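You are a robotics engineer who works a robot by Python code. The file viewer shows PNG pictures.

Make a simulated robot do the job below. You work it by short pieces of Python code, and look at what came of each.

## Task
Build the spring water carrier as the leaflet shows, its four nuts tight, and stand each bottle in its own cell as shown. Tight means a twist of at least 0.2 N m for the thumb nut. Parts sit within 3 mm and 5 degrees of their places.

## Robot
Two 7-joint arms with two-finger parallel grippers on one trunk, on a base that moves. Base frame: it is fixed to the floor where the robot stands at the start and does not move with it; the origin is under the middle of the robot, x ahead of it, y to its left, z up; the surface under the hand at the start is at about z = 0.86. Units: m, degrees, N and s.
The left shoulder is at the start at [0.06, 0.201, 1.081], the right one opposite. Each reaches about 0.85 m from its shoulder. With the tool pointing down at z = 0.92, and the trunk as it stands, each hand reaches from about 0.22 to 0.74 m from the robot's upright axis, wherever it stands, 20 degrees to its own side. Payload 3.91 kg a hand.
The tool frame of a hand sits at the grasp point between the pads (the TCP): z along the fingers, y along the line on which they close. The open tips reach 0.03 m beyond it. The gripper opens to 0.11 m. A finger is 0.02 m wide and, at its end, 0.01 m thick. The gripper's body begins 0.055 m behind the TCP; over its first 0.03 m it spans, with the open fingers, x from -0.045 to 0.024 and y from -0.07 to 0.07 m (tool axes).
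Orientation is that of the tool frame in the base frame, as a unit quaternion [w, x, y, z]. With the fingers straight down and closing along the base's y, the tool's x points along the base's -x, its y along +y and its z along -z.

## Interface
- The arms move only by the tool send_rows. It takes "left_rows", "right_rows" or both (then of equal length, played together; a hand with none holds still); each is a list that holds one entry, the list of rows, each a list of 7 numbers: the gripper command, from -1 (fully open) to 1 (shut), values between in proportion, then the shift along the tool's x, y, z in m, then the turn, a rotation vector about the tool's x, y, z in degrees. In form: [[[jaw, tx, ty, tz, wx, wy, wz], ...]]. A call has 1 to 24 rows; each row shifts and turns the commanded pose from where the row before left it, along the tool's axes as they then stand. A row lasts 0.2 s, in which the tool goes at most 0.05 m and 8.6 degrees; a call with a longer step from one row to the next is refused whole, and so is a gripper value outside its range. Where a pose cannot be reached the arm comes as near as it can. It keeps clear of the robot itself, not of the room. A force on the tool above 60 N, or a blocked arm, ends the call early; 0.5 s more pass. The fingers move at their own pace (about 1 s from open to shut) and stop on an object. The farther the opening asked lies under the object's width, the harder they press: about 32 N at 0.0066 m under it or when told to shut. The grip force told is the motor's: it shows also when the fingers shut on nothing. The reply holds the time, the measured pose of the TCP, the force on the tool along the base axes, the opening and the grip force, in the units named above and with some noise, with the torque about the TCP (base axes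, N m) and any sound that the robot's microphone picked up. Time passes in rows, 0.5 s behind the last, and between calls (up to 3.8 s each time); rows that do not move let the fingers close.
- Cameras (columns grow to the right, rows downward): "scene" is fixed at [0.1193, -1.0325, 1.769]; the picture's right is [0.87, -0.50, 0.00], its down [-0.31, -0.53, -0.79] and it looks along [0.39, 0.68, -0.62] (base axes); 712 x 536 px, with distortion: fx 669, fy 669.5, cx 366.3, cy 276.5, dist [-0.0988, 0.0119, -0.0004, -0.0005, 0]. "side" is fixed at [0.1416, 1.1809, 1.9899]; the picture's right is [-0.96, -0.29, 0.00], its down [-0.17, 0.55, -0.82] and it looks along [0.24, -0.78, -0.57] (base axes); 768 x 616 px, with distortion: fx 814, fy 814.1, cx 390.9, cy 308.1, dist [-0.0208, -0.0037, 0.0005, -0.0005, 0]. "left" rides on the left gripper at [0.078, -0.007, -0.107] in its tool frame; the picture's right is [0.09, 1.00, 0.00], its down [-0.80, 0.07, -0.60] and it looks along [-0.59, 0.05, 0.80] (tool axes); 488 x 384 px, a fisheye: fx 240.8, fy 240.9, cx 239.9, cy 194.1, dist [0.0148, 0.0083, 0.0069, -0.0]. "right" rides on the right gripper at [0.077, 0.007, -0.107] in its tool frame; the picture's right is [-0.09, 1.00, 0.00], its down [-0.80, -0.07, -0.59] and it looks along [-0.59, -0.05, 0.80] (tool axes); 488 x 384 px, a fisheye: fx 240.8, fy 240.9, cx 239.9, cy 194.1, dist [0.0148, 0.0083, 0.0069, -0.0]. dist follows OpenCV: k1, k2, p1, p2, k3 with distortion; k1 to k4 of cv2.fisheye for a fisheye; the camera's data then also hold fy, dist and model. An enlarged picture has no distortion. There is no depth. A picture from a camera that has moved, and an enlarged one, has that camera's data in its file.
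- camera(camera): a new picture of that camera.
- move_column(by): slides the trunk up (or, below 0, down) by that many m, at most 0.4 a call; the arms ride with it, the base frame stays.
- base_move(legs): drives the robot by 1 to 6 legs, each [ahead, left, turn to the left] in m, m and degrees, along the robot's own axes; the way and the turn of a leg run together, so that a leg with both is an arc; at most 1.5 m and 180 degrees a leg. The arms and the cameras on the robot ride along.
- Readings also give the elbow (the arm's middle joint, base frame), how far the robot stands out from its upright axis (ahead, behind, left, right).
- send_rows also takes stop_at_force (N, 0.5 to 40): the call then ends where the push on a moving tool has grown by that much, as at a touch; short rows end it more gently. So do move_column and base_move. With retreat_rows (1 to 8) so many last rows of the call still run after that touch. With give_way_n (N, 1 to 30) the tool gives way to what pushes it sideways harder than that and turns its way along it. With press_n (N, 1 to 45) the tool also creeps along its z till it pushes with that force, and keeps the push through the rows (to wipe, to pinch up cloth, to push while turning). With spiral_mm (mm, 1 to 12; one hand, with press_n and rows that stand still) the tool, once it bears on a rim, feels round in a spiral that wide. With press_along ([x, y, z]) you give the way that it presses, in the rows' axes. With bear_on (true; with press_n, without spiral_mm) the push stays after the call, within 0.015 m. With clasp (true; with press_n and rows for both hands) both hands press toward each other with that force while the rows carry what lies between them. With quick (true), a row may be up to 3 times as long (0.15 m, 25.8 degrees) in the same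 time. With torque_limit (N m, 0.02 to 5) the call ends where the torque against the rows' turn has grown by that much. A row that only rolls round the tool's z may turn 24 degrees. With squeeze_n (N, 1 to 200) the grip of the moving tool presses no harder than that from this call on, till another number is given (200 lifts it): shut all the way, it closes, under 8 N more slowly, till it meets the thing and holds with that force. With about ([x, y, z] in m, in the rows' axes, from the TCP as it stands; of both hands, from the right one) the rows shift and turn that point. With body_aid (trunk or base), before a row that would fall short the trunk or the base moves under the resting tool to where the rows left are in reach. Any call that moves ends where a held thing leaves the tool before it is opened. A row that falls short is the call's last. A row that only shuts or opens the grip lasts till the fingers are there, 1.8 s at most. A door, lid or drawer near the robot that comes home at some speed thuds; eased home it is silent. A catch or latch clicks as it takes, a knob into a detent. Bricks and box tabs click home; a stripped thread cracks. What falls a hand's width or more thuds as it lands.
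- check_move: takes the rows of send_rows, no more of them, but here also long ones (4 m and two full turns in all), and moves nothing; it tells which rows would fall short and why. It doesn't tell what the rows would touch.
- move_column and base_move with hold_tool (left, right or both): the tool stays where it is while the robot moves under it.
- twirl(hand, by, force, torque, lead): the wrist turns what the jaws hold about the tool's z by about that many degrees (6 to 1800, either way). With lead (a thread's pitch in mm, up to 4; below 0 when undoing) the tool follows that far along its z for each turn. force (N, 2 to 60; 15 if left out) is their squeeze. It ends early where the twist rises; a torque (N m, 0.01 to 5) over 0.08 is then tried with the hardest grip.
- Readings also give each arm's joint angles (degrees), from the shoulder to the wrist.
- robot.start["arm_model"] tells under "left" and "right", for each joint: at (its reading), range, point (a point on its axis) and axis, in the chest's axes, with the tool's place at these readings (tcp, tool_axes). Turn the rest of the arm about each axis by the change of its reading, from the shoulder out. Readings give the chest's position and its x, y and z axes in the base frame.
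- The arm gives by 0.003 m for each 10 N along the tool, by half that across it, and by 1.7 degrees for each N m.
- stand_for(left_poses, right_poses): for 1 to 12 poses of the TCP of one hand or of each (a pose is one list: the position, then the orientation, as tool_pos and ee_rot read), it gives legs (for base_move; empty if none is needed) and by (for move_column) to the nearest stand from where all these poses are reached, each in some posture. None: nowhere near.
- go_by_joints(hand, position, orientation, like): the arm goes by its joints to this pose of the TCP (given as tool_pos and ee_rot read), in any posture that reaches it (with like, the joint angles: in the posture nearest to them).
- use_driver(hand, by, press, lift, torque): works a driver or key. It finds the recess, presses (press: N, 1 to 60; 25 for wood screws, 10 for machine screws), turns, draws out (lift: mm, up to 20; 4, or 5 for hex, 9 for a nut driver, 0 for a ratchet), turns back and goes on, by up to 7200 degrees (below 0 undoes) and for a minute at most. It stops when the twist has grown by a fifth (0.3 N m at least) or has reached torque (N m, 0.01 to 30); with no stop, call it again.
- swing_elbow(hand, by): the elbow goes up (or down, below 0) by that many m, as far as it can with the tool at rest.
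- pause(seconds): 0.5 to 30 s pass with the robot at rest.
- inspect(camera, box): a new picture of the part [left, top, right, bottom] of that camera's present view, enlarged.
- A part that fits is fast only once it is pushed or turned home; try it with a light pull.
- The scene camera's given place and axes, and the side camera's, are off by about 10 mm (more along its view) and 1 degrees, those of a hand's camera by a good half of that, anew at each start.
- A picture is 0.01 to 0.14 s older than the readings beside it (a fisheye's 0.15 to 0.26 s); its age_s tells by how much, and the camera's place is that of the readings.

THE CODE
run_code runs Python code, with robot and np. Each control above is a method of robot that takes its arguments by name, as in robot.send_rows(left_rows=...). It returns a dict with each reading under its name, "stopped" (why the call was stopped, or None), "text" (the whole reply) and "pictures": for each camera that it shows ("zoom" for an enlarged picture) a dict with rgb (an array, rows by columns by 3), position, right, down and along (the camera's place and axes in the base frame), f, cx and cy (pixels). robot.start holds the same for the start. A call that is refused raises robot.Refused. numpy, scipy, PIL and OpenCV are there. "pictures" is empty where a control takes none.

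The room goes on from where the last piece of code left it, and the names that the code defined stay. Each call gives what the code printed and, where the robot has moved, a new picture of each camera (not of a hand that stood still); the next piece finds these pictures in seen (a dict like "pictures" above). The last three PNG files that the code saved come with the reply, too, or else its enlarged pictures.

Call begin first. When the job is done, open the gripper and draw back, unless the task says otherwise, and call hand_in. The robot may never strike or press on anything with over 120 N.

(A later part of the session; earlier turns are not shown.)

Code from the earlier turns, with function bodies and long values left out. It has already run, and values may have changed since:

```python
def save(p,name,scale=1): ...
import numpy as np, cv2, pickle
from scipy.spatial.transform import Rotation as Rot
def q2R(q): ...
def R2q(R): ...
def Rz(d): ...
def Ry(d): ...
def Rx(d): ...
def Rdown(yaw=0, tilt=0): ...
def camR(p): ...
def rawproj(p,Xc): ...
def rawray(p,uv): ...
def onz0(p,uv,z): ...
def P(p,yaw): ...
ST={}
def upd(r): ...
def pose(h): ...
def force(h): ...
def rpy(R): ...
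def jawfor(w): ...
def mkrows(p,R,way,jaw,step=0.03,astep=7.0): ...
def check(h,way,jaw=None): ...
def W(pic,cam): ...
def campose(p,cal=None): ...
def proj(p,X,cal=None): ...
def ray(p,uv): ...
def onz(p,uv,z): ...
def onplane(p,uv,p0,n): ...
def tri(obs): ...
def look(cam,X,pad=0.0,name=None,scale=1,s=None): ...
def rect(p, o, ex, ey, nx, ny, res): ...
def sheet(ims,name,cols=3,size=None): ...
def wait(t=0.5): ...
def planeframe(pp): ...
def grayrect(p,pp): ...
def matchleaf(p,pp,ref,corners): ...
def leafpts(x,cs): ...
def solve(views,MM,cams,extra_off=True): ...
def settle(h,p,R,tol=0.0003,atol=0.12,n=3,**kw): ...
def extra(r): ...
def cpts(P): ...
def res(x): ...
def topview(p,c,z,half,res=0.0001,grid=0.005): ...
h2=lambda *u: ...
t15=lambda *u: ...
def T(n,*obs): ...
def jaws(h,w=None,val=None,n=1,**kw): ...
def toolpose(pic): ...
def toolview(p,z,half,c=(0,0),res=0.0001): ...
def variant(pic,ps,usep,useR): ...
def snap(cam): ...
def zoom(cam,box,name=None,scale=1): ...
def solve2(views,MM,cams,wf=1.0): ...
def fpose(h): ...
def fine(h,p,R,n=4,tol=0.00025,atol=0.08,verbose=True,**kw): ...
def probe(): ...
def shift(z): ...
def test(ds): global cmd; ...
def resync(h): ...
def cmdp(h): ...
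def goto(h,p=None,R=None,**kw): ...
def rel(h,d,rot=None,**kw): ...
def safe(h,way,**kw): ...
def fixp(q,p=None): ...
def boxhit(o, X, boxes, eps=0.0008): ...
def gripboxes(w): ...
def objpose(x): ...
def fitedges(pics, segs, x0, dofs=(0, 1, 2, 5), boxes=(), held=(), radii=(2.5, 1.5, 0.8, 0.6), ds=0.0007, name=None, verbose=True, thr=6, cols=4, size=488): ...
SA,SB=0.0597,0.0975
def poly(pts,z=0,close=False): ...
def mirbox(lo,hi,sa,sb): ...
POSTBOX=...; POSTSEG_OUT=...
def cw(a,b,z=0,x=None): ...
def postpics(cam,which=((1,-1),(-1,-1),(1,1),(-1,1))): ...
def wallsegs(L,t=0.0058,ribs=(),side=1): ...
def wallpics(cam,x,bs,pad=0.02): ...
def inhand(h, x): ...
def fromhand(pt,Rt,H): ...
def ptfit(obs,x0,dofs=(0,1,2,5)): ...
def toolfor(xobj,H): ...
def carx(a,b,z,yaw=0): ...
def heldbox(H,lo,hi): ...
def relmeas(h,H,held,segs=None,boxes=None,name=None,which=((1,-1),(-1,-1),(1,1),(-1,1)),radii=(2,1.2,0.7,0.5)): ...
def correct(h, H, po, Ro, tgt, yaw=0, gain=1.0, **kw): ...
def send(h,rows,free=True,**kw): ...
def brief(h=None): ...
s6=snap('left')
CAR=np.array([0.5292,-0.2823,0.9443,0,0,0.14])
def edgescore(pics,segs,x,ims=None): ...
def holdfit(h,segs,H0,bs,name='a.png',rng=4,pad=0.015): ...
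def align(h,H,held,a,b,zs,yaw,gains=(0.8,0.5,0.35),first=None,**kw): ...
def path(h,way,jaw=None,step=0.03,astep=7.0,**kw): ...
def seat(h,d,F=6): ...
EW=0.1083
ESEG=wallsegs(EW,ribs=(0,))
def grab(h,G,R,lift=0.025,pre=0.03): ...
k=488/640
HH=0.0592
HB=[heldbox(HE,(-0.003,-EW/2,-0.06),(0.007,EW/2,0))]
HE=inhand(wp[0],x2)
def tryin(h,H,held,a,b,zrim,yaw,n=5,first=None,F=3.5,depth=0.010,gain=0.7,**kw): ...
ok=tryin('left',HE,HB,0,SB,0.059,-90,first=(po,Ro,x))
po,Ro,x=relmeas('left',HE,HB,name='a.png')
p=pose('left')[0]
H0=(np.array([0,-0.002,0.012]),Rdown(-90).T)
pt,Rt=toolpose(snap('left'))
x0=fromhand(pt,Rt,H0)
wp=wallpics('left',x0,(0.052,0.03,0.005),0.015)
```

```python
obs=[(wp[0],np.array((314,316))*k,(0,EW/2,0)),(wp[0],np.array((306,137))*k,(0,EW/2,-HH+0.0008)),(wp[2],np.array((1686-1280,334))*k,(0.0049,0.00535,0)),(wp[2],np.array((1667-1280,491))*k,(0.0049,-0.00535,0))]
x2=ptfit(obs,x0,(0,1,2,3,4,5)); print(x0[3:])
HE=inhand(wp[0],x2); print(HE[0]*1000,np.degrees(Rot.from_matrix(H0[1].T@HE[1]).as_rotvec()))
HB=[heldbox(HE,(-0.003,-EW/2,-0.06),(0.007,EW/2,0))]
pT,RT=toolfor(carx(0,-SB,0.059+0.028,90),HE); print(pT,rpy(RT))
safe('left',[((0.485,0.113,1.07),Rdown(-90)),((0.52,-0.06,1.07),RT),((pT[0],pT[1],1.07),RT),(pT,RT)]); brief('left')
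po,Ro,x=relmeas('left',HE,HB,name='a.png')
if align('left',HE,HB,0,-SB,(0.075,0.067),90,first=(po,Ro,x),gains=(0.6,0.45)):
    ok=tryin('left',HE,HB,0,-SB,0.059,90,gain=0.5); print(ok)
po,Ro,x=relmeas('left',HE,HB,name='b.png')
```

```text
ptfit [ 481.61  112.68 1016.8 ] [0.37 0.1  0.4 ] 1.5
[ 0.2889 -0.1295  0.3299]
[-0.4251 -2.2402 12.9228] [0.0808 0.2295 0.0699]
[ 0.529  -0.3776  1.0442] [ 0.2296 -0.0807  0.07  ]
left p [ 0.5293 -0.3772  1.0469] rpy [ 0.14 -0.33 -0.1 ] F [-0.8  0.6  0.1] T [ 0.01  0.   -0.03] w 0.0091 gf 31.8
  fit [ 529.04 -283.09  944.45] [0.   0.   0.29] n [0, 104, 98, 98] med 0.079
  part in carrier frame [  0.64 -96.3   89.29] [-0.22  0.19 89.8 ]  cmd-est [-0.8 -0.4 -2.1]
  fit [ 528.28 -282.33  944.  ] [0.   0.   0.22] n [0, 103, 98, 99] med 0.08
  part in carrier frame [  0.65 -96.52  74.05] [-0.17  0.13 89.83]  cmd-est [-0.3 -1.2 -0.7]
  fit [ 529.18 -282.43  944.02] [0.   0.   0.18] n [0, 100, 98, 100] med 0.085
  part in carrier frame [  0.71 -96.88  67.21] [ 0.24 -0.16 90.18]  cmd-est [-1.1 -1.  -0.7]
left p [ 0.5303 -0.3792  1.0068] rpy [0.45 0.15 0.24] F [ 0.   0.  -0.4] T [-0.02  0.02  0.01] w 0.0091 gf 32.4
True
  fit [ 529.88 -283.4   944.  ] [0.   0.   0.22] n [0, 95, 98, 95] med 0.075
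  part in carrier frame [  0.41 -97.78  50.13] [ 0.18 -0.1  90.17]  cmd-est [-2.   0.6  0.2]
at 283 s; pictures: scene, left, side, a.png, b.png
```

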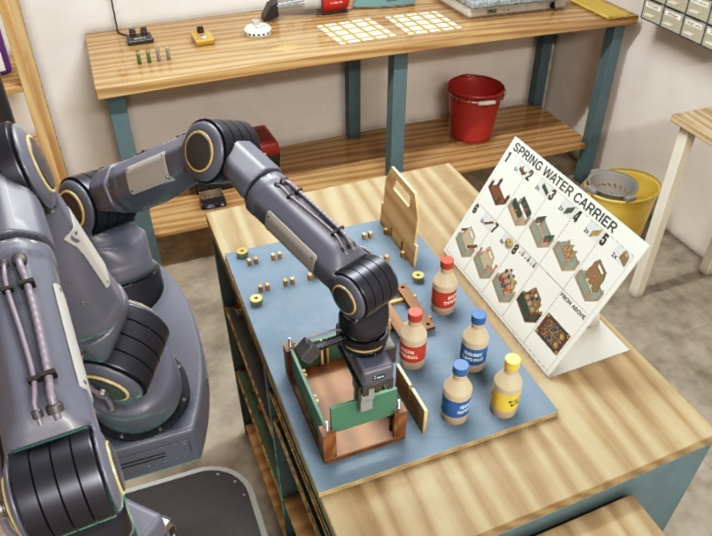

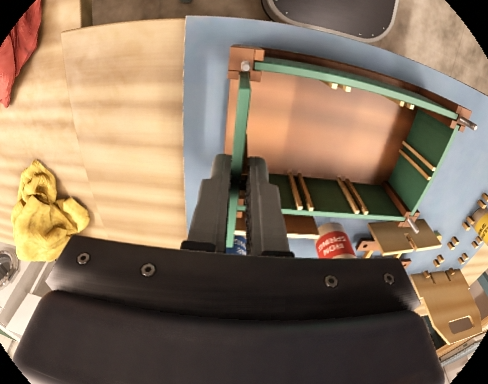

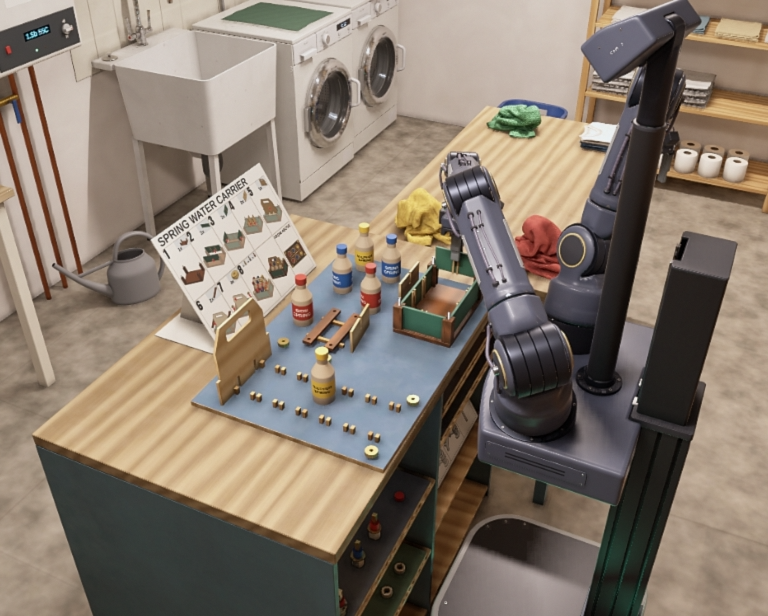

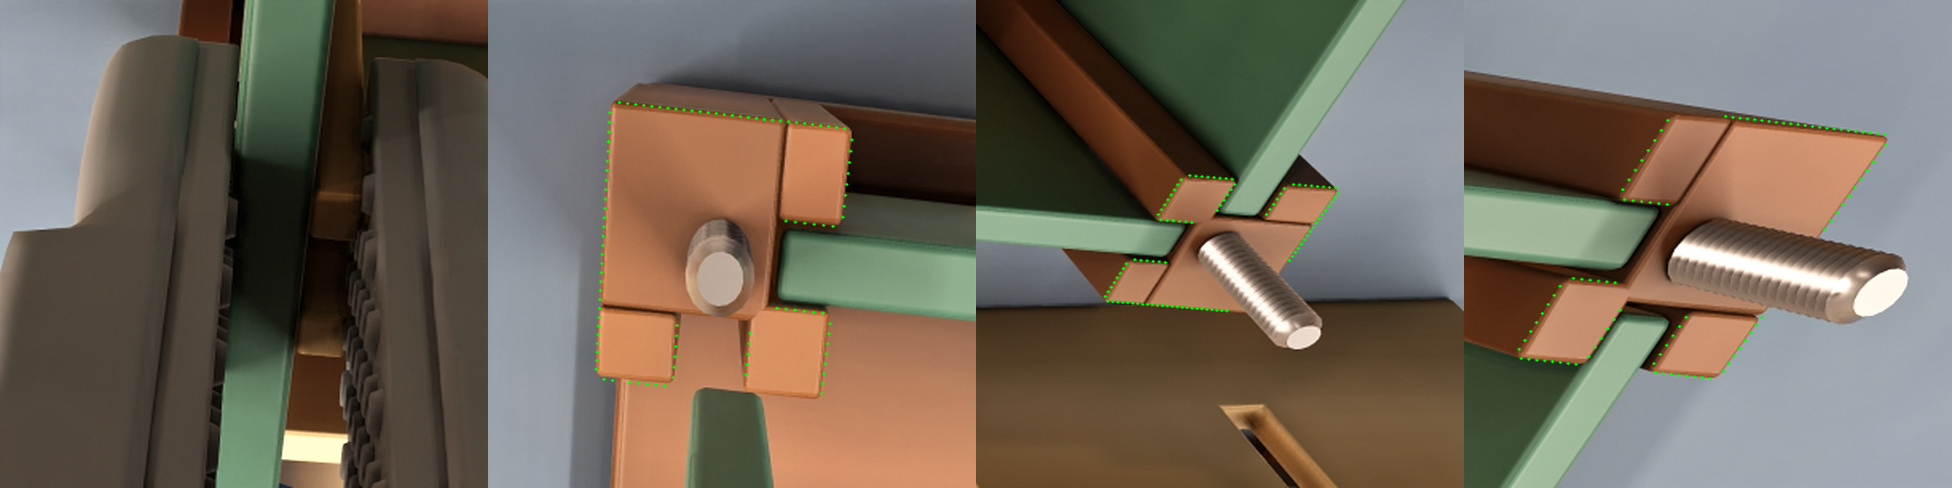

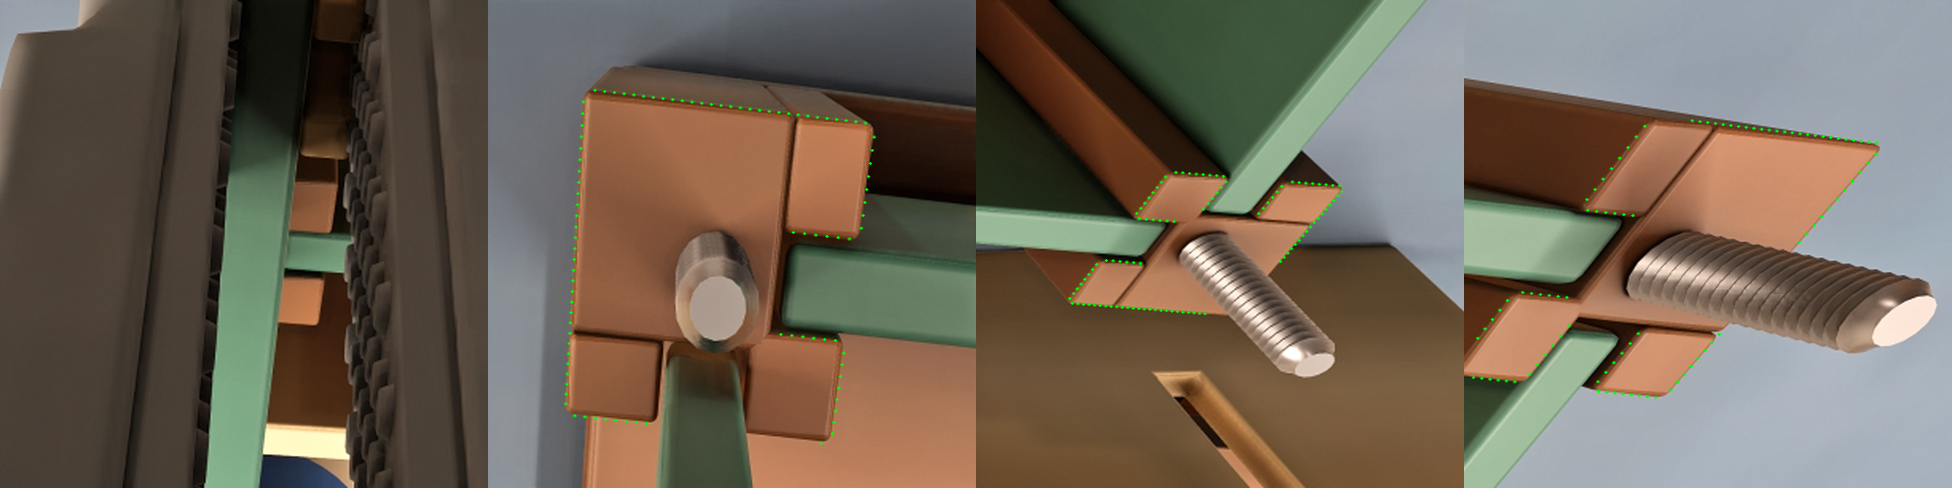

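```python
seat('left',0.056)
p=pose('left')[0]; print('wall top over post top',(p[2]-HE[0][2]-CAR[2])*1000)
assert abs(p[2]-HE[0][2]-CAR[2])<0.003
jaws('left',0.026); rel('left',(0,0,0.04),step=0.01,stop_at_force=5); resync('left')
safe('left',[((0.529,-0.378,1.07),Rdown(0)),((0.53,-0.25,1.07),Rdown(90))])
r=upd(robot.base_move(legs=[[0,-0.07,0]])); extra(r); print(r['stopped'],ST['robot x, y, heading']); resync('left'); resync('right')
safe('left',[((0.53,-0.31,1.06),Rdown(90))]); wait()
sv=snap('left'); x=fitedges(postpics('left'),POSTSEG_OUT,CAR,boxes=POSTBOX)
rb=[look('left',[cw(sa*0.055,sb*0.0297,0,x)],0.014,s=sv) for sa in(1,-1) for sb in(1,-1)]
def carview(p,a,b,x,z=0,half=0.012,res=0.00006):
    n=int(2*half/res); t,R=objpose(x)
    im=rect(p,cw(a+half,b+half,z,x),-R[:,1],-R[:,0],n,n,res).copy()
    for g in np.arange(np.ceil((a-half)/0.005),(a+half)/0.005):
        y=int(round((a+half-g*0.005)/res)); cv2.line(im,(0,y),(12,y),(255,0,255),1); cv2.putText(im,'%d'%round(g*5),(14,y+4),0,0.4,(255,0,255),1)
    for g in np.arange(np.ceil((b-half)/0.005),(b+half)/0.005):
        xx=int(round((b+half-g*0.005)/res)); cv2.line(im,(xx,0),(xx,12),(255,0,255),1); cv2.putText(im,'%d'%round(g*5),(xx-10,24),0,0.4,(255,0,255),1)
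    cv2.drawMarker(im,(n//2,n//2),(255,0,255),cv2.MARKER_CROSS,14,1)
    return im
sheet([carview(rb[i],sa*0.055,sb*0.0297,x,-0.0005) for i,(sa,sb) in enumerate([(1,1),(1,-1),(-1,1),(-1,-1)])],'a.png',2)
CARv=x
safe('left',[((0.632,-0.345,1.05),Rdown(90))]); wait(); s8=snap('left')
z8=zoom('left',[20,0,290,240],'b.png',2)
```

```text
STOPPED stopped in row 23 (left hand): the force on the tool changed by as much as was asked; the 
left p [ 0.5306 -0.3793  0.9569] rpy [0.22 0.13 0.35] F [ 1.1 -1.2 -0.2] T [-0.06  0.02 -0.03] w 0.0091 gf 32.1
wall top over post top -0.322824056436799
None [0.1194, -0.1789, -8.5]
  fit [ 529.58 -282.38  944.33] [0.   0.   0.16] n [90, 90, 0, 0] med 0.047
at 299 s; pictures: scene, right, left, side, a.png, b.png
```

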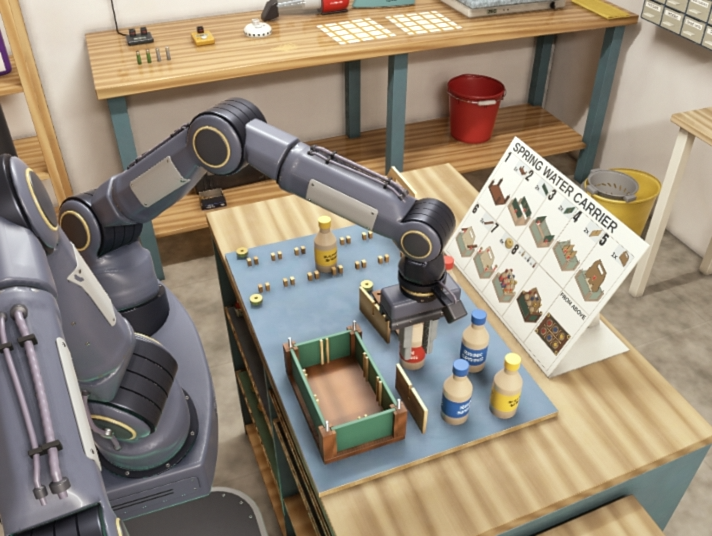

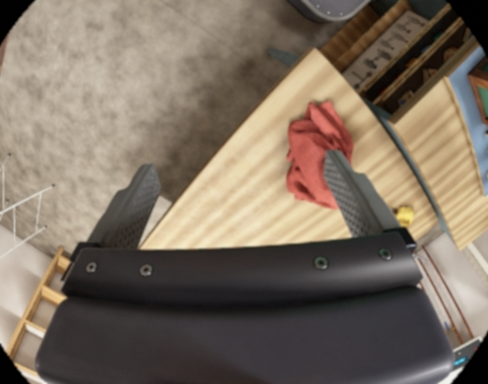

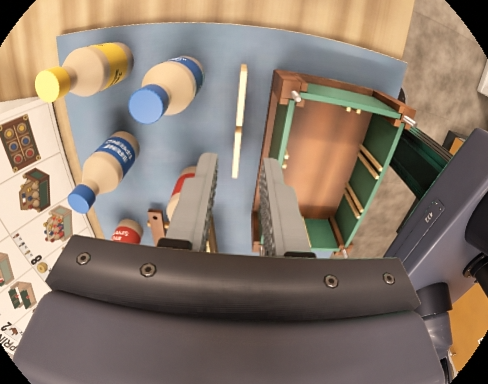

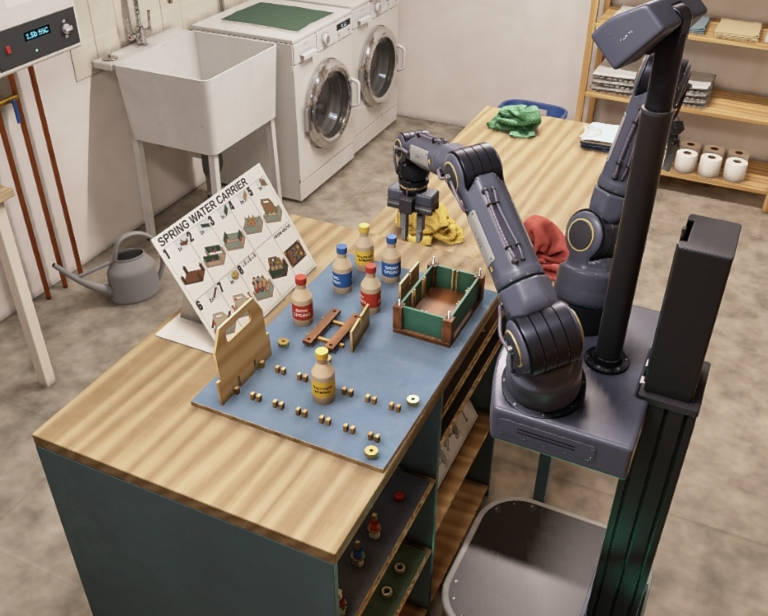

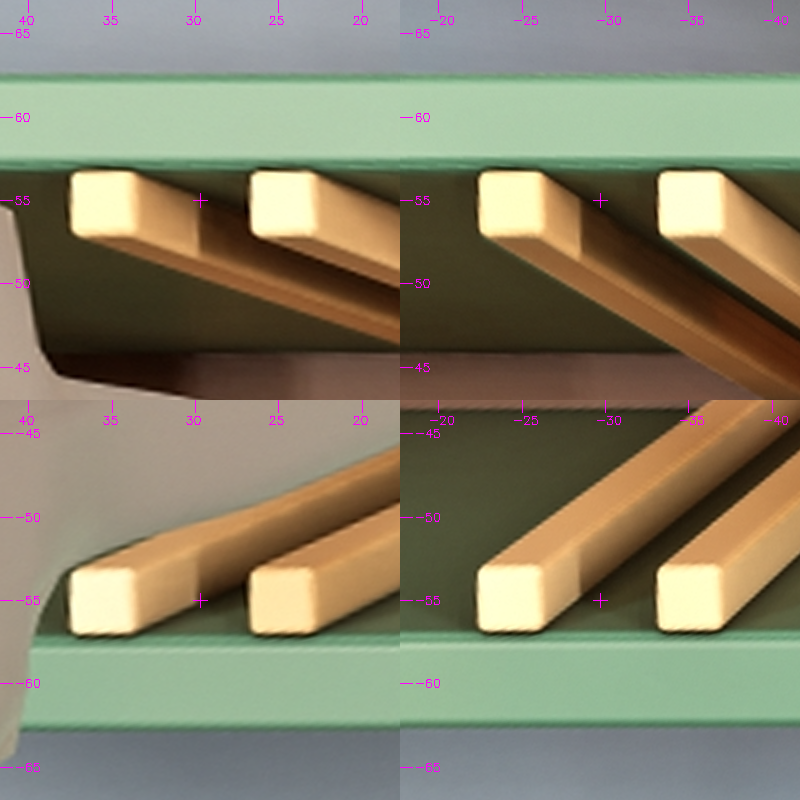

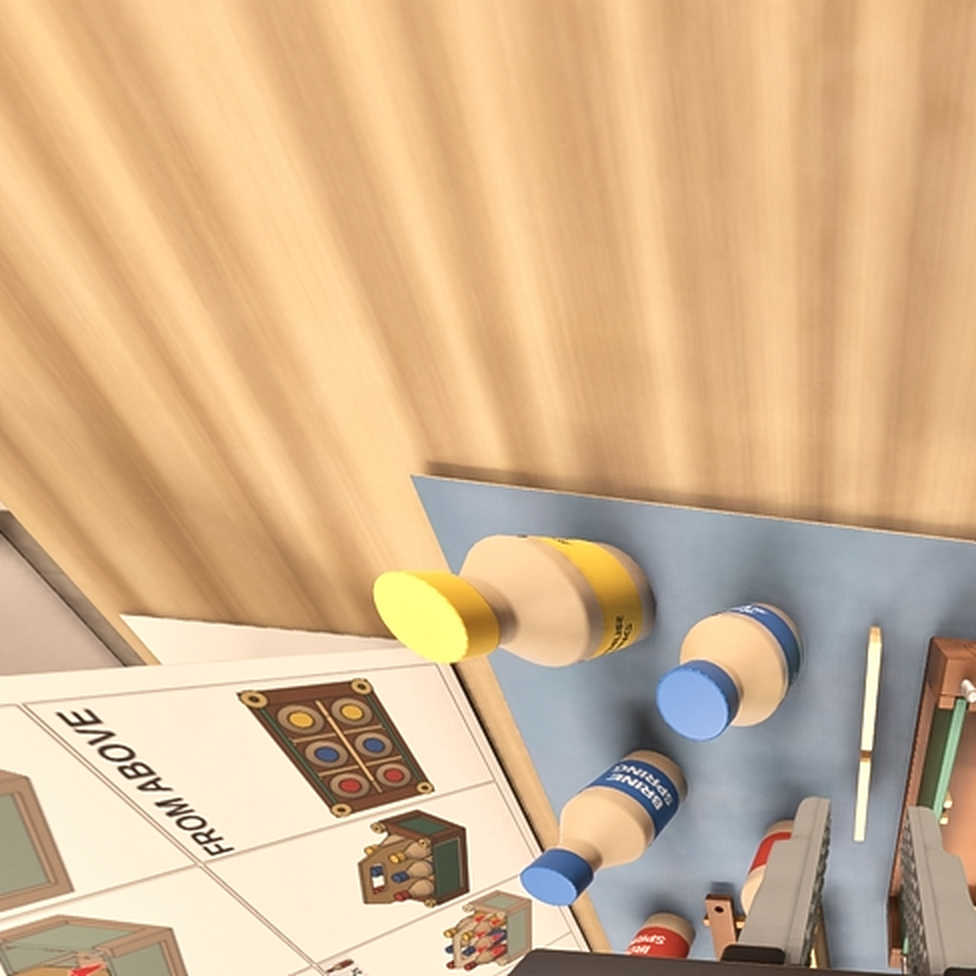

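```python
T('blue A',(z8,h2(694,705)),(s6,(90,69)));T('yellow',(z8,h2(421,615)),(s6,(12,59)));T('blue B',(z8,h2(551,881)),(s6,(42,171)))
print('red',onz(s6,(131,214),0.992))
DW=0.1123
def divsegs(L=DW,t=0.0058,g=0.0034): return poly([(t/2,-L/2),(t/2,-g),(-t/2,-g),(-t/2,-L/2)],close=True)+poly([(t/2,L/2),(t/2,g),(-t/2,g),(-t/2,L/2)],close=True)
A=onz(s8,(244,68),0.932);B=onz(s8,(235,178),0.932); print(A,B,np.linalg.norm(A-B))
c=(A+B)/2; x0=np.r_[c,0,0,-np.degrees(np.arctan2(B[0]-A[0],B[1]-A[1]))]
wp=wallpics('left',x0,(-0.05,0,0.05))
dA=fitedges(wp,divsegs(),x0,name='a.png',size=640)
```

```text
blue A [ 0.7002 -0.3739  0.9887] [0.66, 0.66]
yellow [ 0.794  -0.3934  0.9823] [0.52, 0.52]
blue B [ 0.7928 -0.2731  0.9834] [0.09, 0.09]
red [ 0.6826 -0.2338  0.992 ]
[ 0.6338 -0.3961  0.932 ] [ 0.6317 -0.2818  0.932 ] 0.11427286791147476
  fit [ 632.68 -336.82  930.29] [0.   0.   0.67] n [81, 161, 127] med 0.024
at 299 s; pictures: a.png
```

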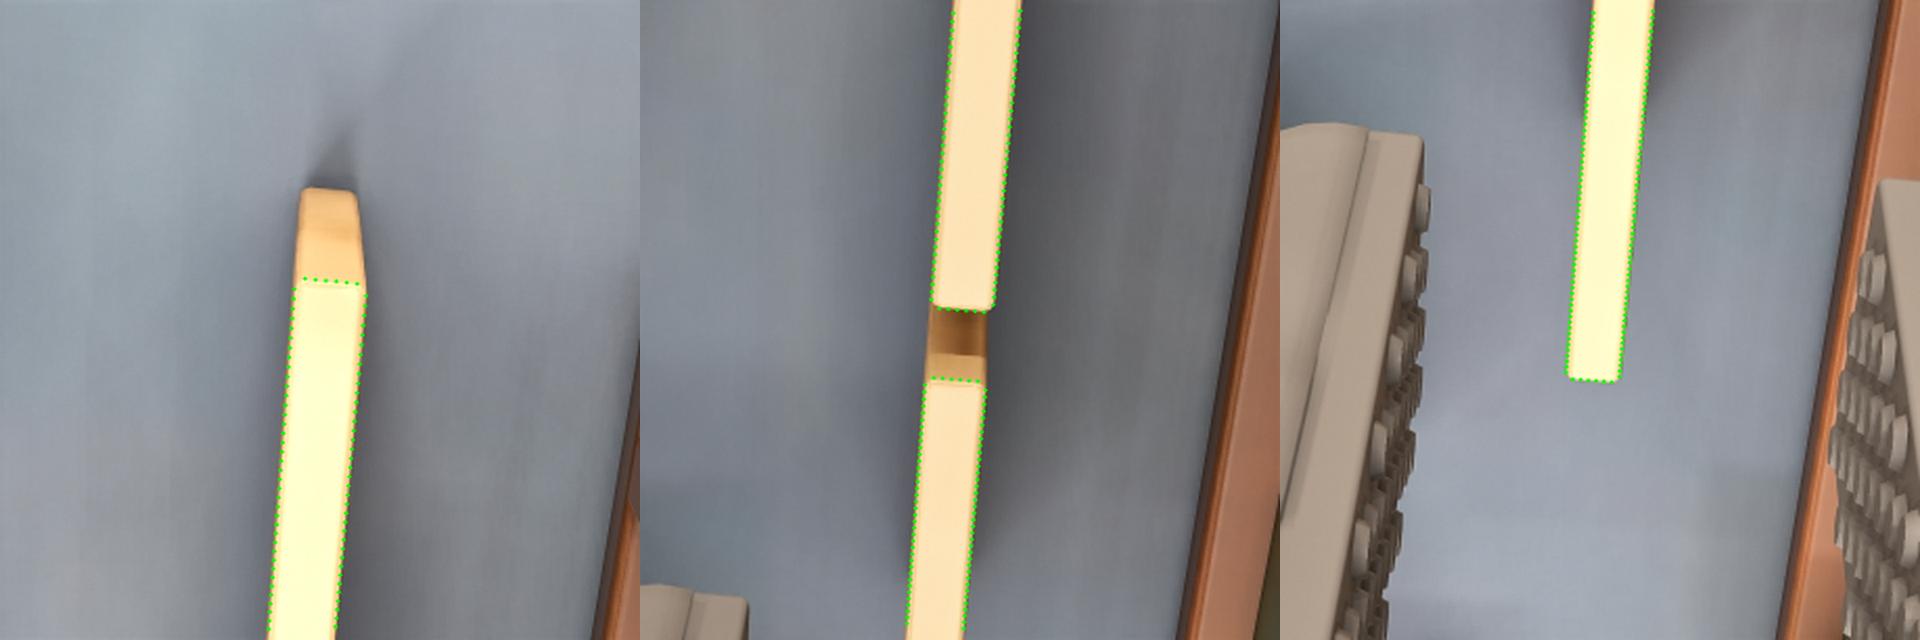

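```python
Rg=grab('left',(dA[0],dA[1],0.9435),Rdown(90+dA[5]))
rel('left',(0,0,0.065)); wait()
H0=(np.array([0,0,0.012]),Rdown(90).T)
pt,Rt=toolpose(snap('left')); x0=fromhand(pt,Rt,H0); wp=wallpics('left',x0,(-0.054,-0.005),0.015)
sheet(wp,'a.png',3,640)
e1=look('scene',[pt-[0,0,0.04]],0.06,'b.png',1.5)
```

```text
left p [ 0.6334 -0.3376  0.942 ] rpy [ 0.1  -0.24 90.47] F [-0.3 -0.7 -0.1] T [-0.01 -0.    0.01] w 0.0261 gf 0.0
left p [ 0.6328 -0.3372  0.9422] rpy [ 0.1  -0.24 90.47] F [0.1 0.4 0.2] T [-0.01 -0.03 -0.01] w 0.005 gf 32.2
left p [ 0.6336 -0.3377  0.9676] rpy [ 0.1  -0.24 90.47] F [ 0.2 -0.7 -0.5] T [-0.03 -0.03  0.01] w 0.005 gf 32.1
  tool tilt along the part at the grasp -0.12
at 307 s; pictures: scene, left, side, a.png, b.png
```

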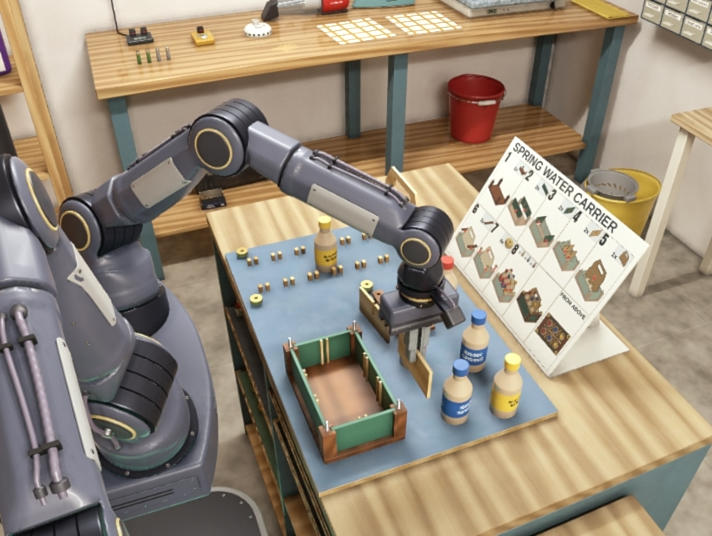

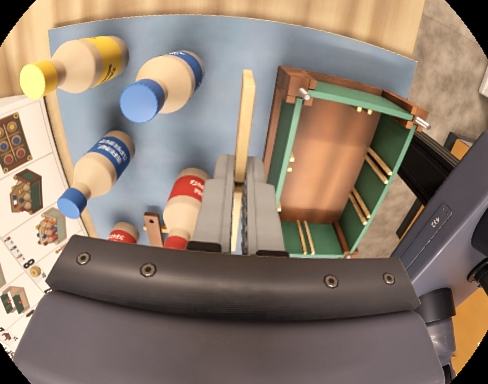

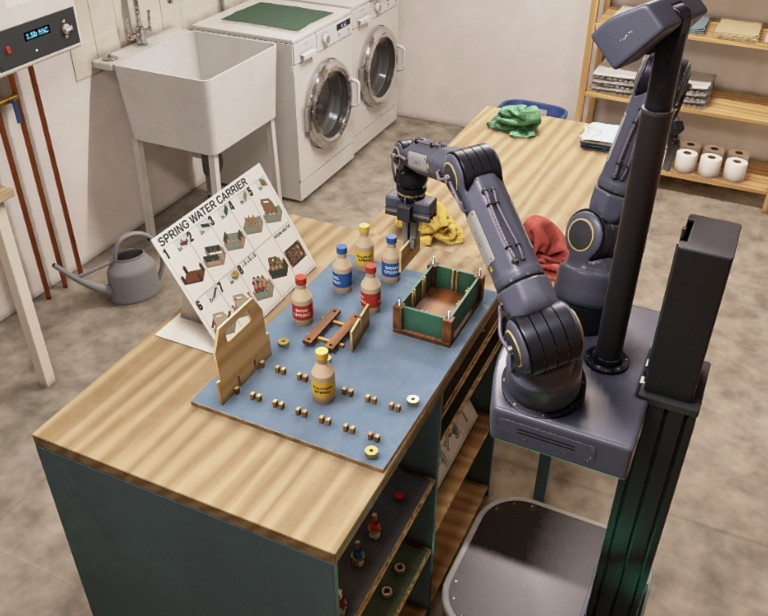

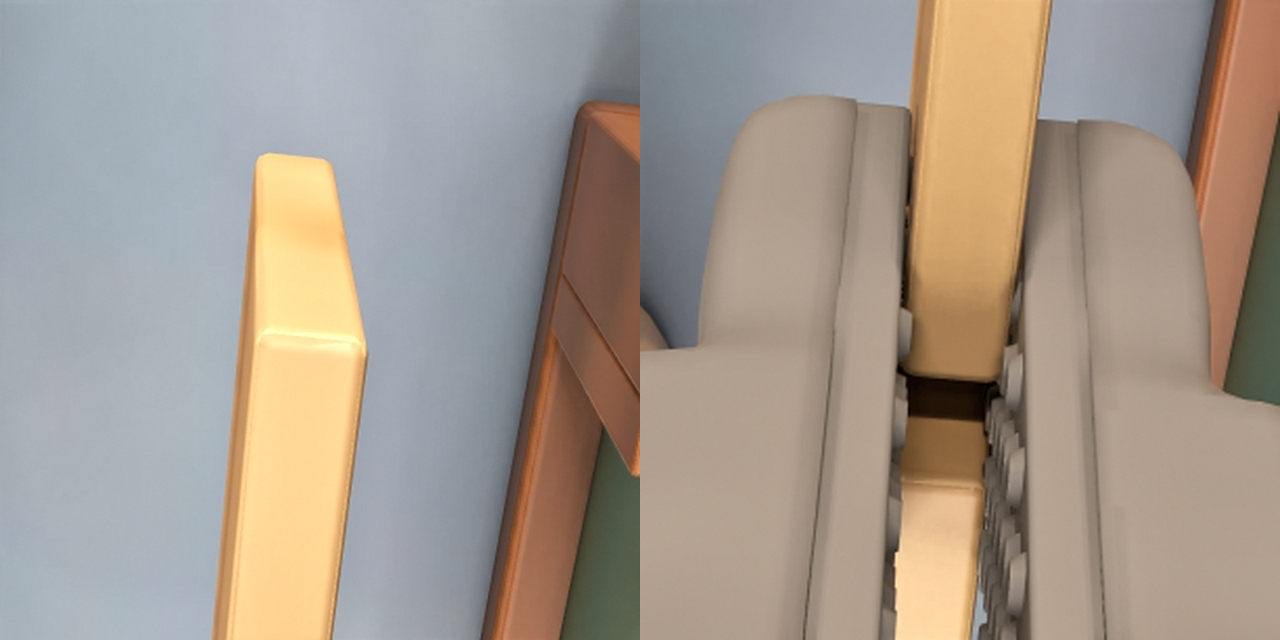

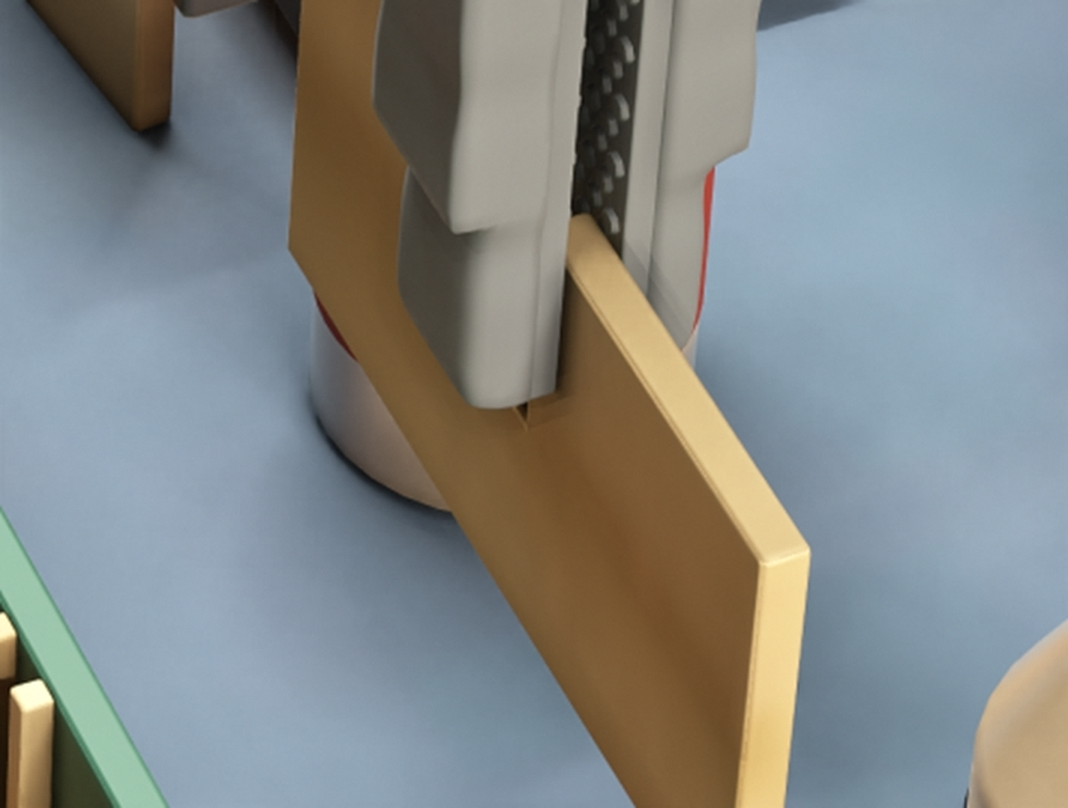

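```python
HD=0.058
obs=[(wp[0],np.array((312,336))*k,(0,-DW/2,0)),(wp[0],np.array((295,155))*k,(0,-DW/2,-HD+0.0005)),(wp[1],np.array((313,378))*k,(0,-0.0034,0)),(wp[1],np.array((302,482))*k,(0,0.0034,0))]
x1=ptfit(obs,x0); x2=ptfit(obs,x0,(0,1,2,3,4,5)); print(x0[3:])
HE=inhand(wp[0],x2); print(HE[0]*1000,np.degrees(Rot.from_matrix(H0[1].T@HE[1]).as_rotvec()))
HB=[heldbox(HE,(-0.003,-DW/2,-0.06),(0.003,DW/2,0))]
CAR=np.array([0.5294,-0.2824,0.9443,0,0,0.16])
pT,RT=toolfor(carx(0,-0.0299,HD+0.02,-90),HE); print(pT,rpy(RT))
safe('left',[((0.632,-0.337,1.08),Rdown(90)),((0.56,-0.32,1.08),Rdown(45)),((pT[0],pT[1],1.08),RT),(pT,RT)]); brief('left')
po,Ro,x=relmeas('left',HE,HB,name='a.png',segs=POSTSEG_OUT)
pt,Rt=toolpose(snap('left')); xo=fromhand(pt,Rt,HE); t,R=objpose(xo)
e1=look('scene',[t+R@[0,b,z] for b in(-0.06,0.06) for z in(0,-0.06)],0.008)
im=rect(e1,t+R@[0.0029,-0.065,0.005],R[:,1],-R[:,2],1300,750,0.0001).copy()
for X in [(-DW/2,0),(DW/2,0),(-DW/2,-HD),(DW/2,-HD)]: cv2.drawMarker(im,(int((X[0]+0.065)*1e4),int((0.005-X[1])*1e4)),(255,0,255),cv2.MARKER_CROSS,30,1)
save(im,'b.png')
```

```text
ptfit [ 633.4  -338.07 1022.74] [0.28 0.02 0.75] 4.9
  ptfit [ 633.38 -337.9  1022.45] [-0.34  0.    0.76] 2.8
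[0.2783 0.025  0.3967]
[-1.1989 -0.0001 11.5236] [-0.6158 -0.0238  0.366 ]
[ 0.5282 -0.3123  1.0338] [ 0.0258 -0.6157 -0.2062]
left p [ 0.5278 -0.3115  1.0332] rpy [ 0.05 -0.69 -0.22] F [-0.2  0.1  0.2] T [0.03 0.03 0.  ] w 0.005 gf 31.9
  fit [ 528.88 -282.6   943.84] [0.  0.  0.2] n [75, 80, 73, 78] med 0.106
  part in carrier frame [  0.11 -29.39  77.87] [  0.01  -0.08 -90.02]  cmd-est [ 0.3 -0.2  0.5]
at 312 s; pictures: scene, left, side, a.png, b.png
```

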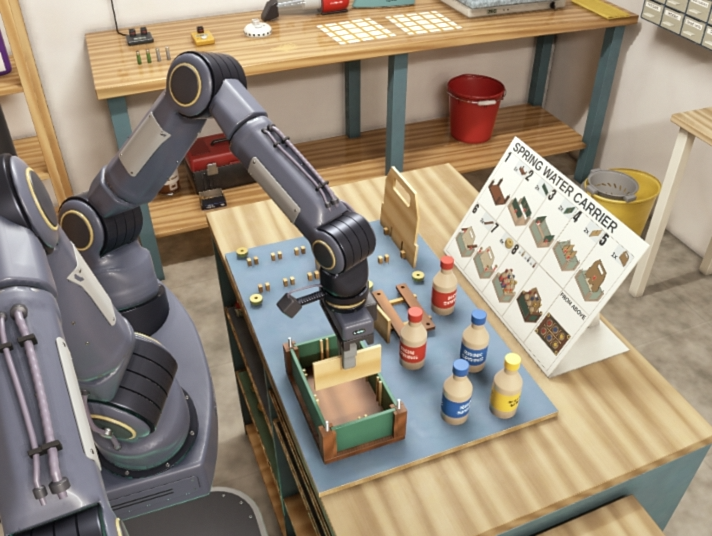

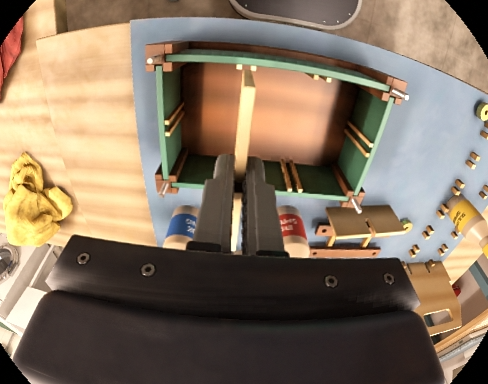

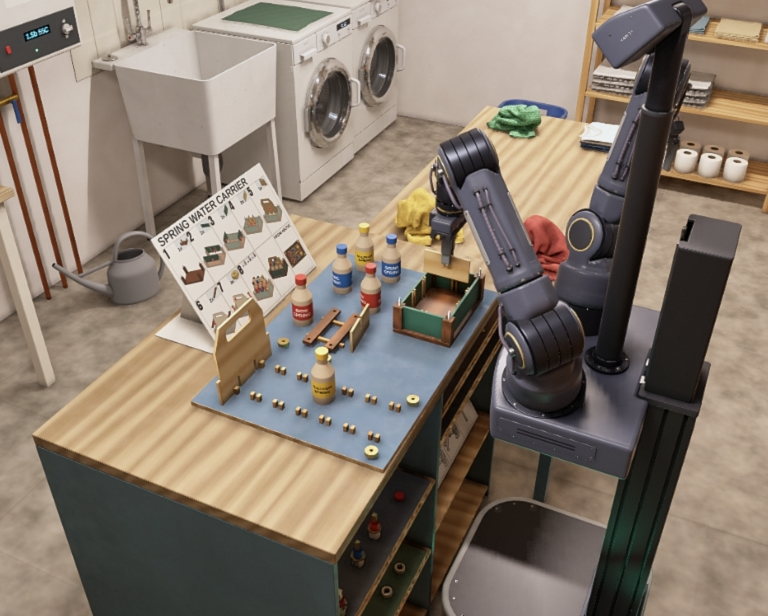

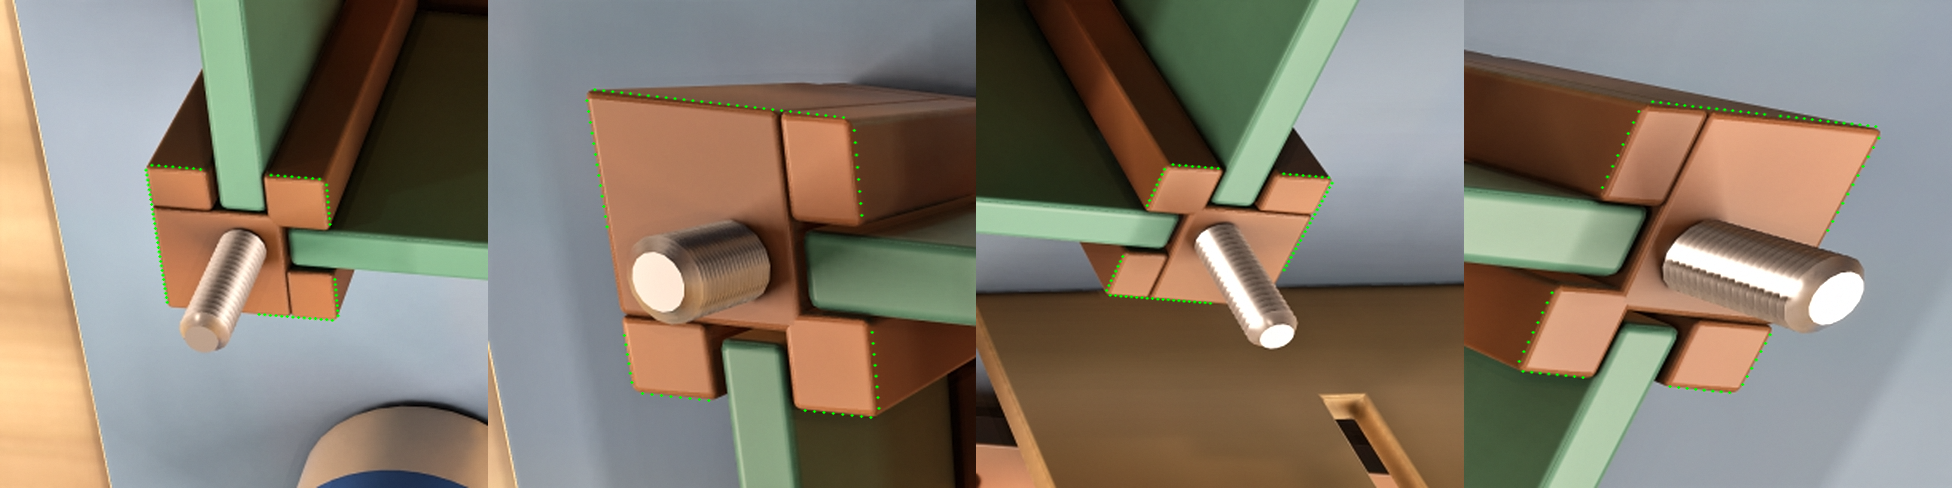

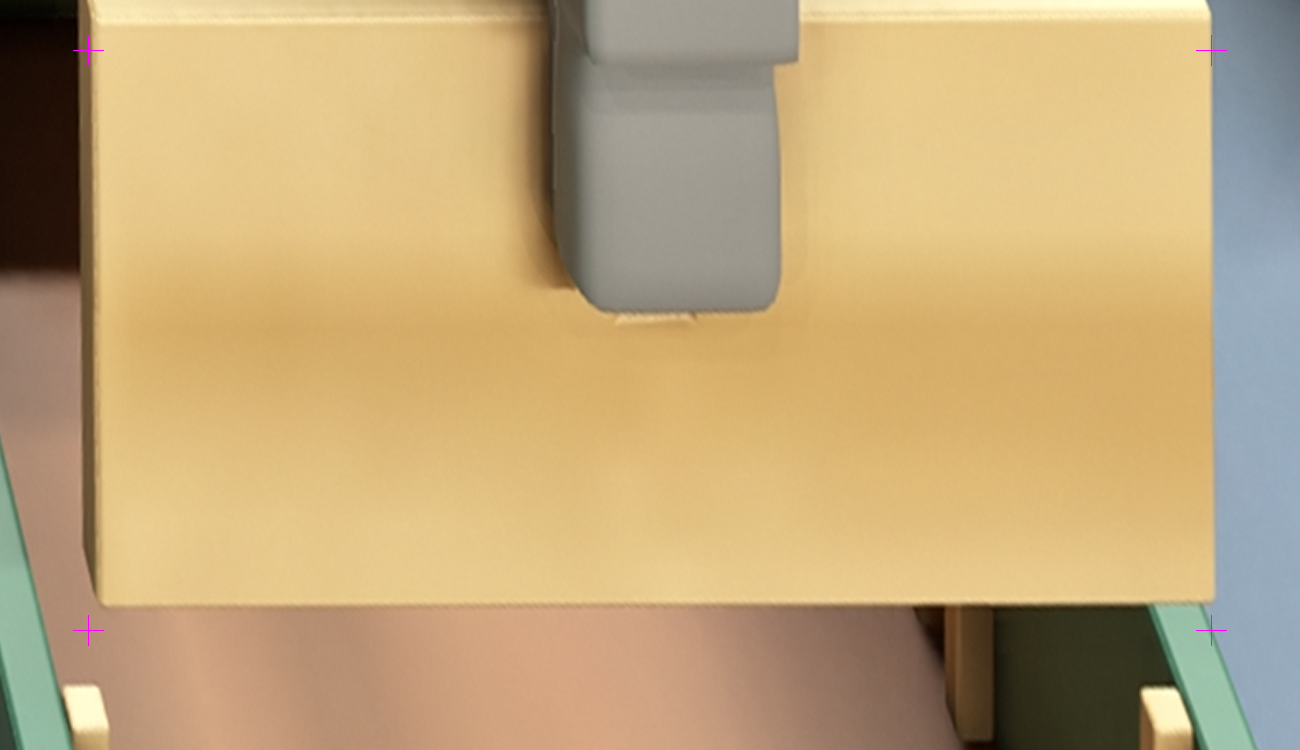

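```python
DW=0.112; HD=0.059
obs=[(wp[0],np.array((312,336))*k,(0,-DW/2,0)),(wp[0],np.array((295,155))*k,(0,-DW/2,-HD+0.0005)),(wp[1],np.array((313,378))*k,(0,-0.0034,0)),(wp[1],np.array((302,482))*k,(0,0.0034,0))]
x0b=x0.copy(); x0b[3]-=0.25
x2=ptfit(obs,x0b,(0,1,2,4,5))
HE=inhand(wp[0],x2); print(HE[0]*1000,np.degrees(Rot.from_matrix(H0[1].T@HE[1]).as_rotvec()))
HE=(HE[0],HE[1]@Rz(-0.15))
if align('left',HE,HB,0,-0.0298,(0.071,0.066),-90,gains=(0.7,0.45),segs=POSTSEG_OUT):
    ok=tryin('left',HE,HB,0,-0.0298,0.0585,-90,gain=0.5,segs=POSTSEG_OUT); print(ok)
po,Ro,x=relmeas('left',HE,HB,segs=POSTSEG_OUT)
e1=look('scene',[cw(0,-0.03,0.0)],0.065,'b.png',1.4)
e2=look('left',[cw(-0.055,-0.03,0.0)],0.015,'a.png',1.4)
```

```text
ptfit [ 633.4  -338.13 1022.8 ] [0.03 0.03 0.75] 2.7
[-0.9684 -0.017  11.1808] [-0.2502  0.0065  0.35  ]
  fit [ 528.89 -282.58  943.8 ] [0.  0.  0.2] n [75, 80, 73, 76] med 0.085
  part in carrier frame [ -0.12 -29.43  78.29] [  0.38  -0.05 -90.17]  cmd-est [ 0.3 -0.2  0.4]
  fit [ 529.59 -284.08  943.9 ] [0.   0.   0.22] n [75, 80, 73, 77] med 0.135
  part in carrier frame [  0.06 -29.69  71.07] [  0.49  -0.11 -90.24]  cmd-est [-0.3  1.   0.2]
  fit [ 528.78 -283.19  943.55] [0.   0.   0.29] n [74, 78, 72, 74] med 0.115
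  part in carrier frame [  0.07 -28.82  65.98] [ -0.16   0.14 -90.19]  cmd-est [ 0.3 -0.7  0.4]
left p [ 0.527  -0.3128  1.0054] rpy [ 0.37 -0.32 -0.11] F [ 0.5  0.3 -0.9] T [-0.01 -0.01  0.02] w 0.005 gf 32.0
True
  fit [ 528.33 -282.21  944.39] [0.   0.   0.14] n [76, 79, 72, 76] med 0.076
  part in carrier frame [ -0.57 -30.58  49.99] [ -0.09   0.25 -90.17]  cmd-est [ 1.4 -0.3  0.1]
at 318 s; pictures: scene, left, side, b.png, a.png
```

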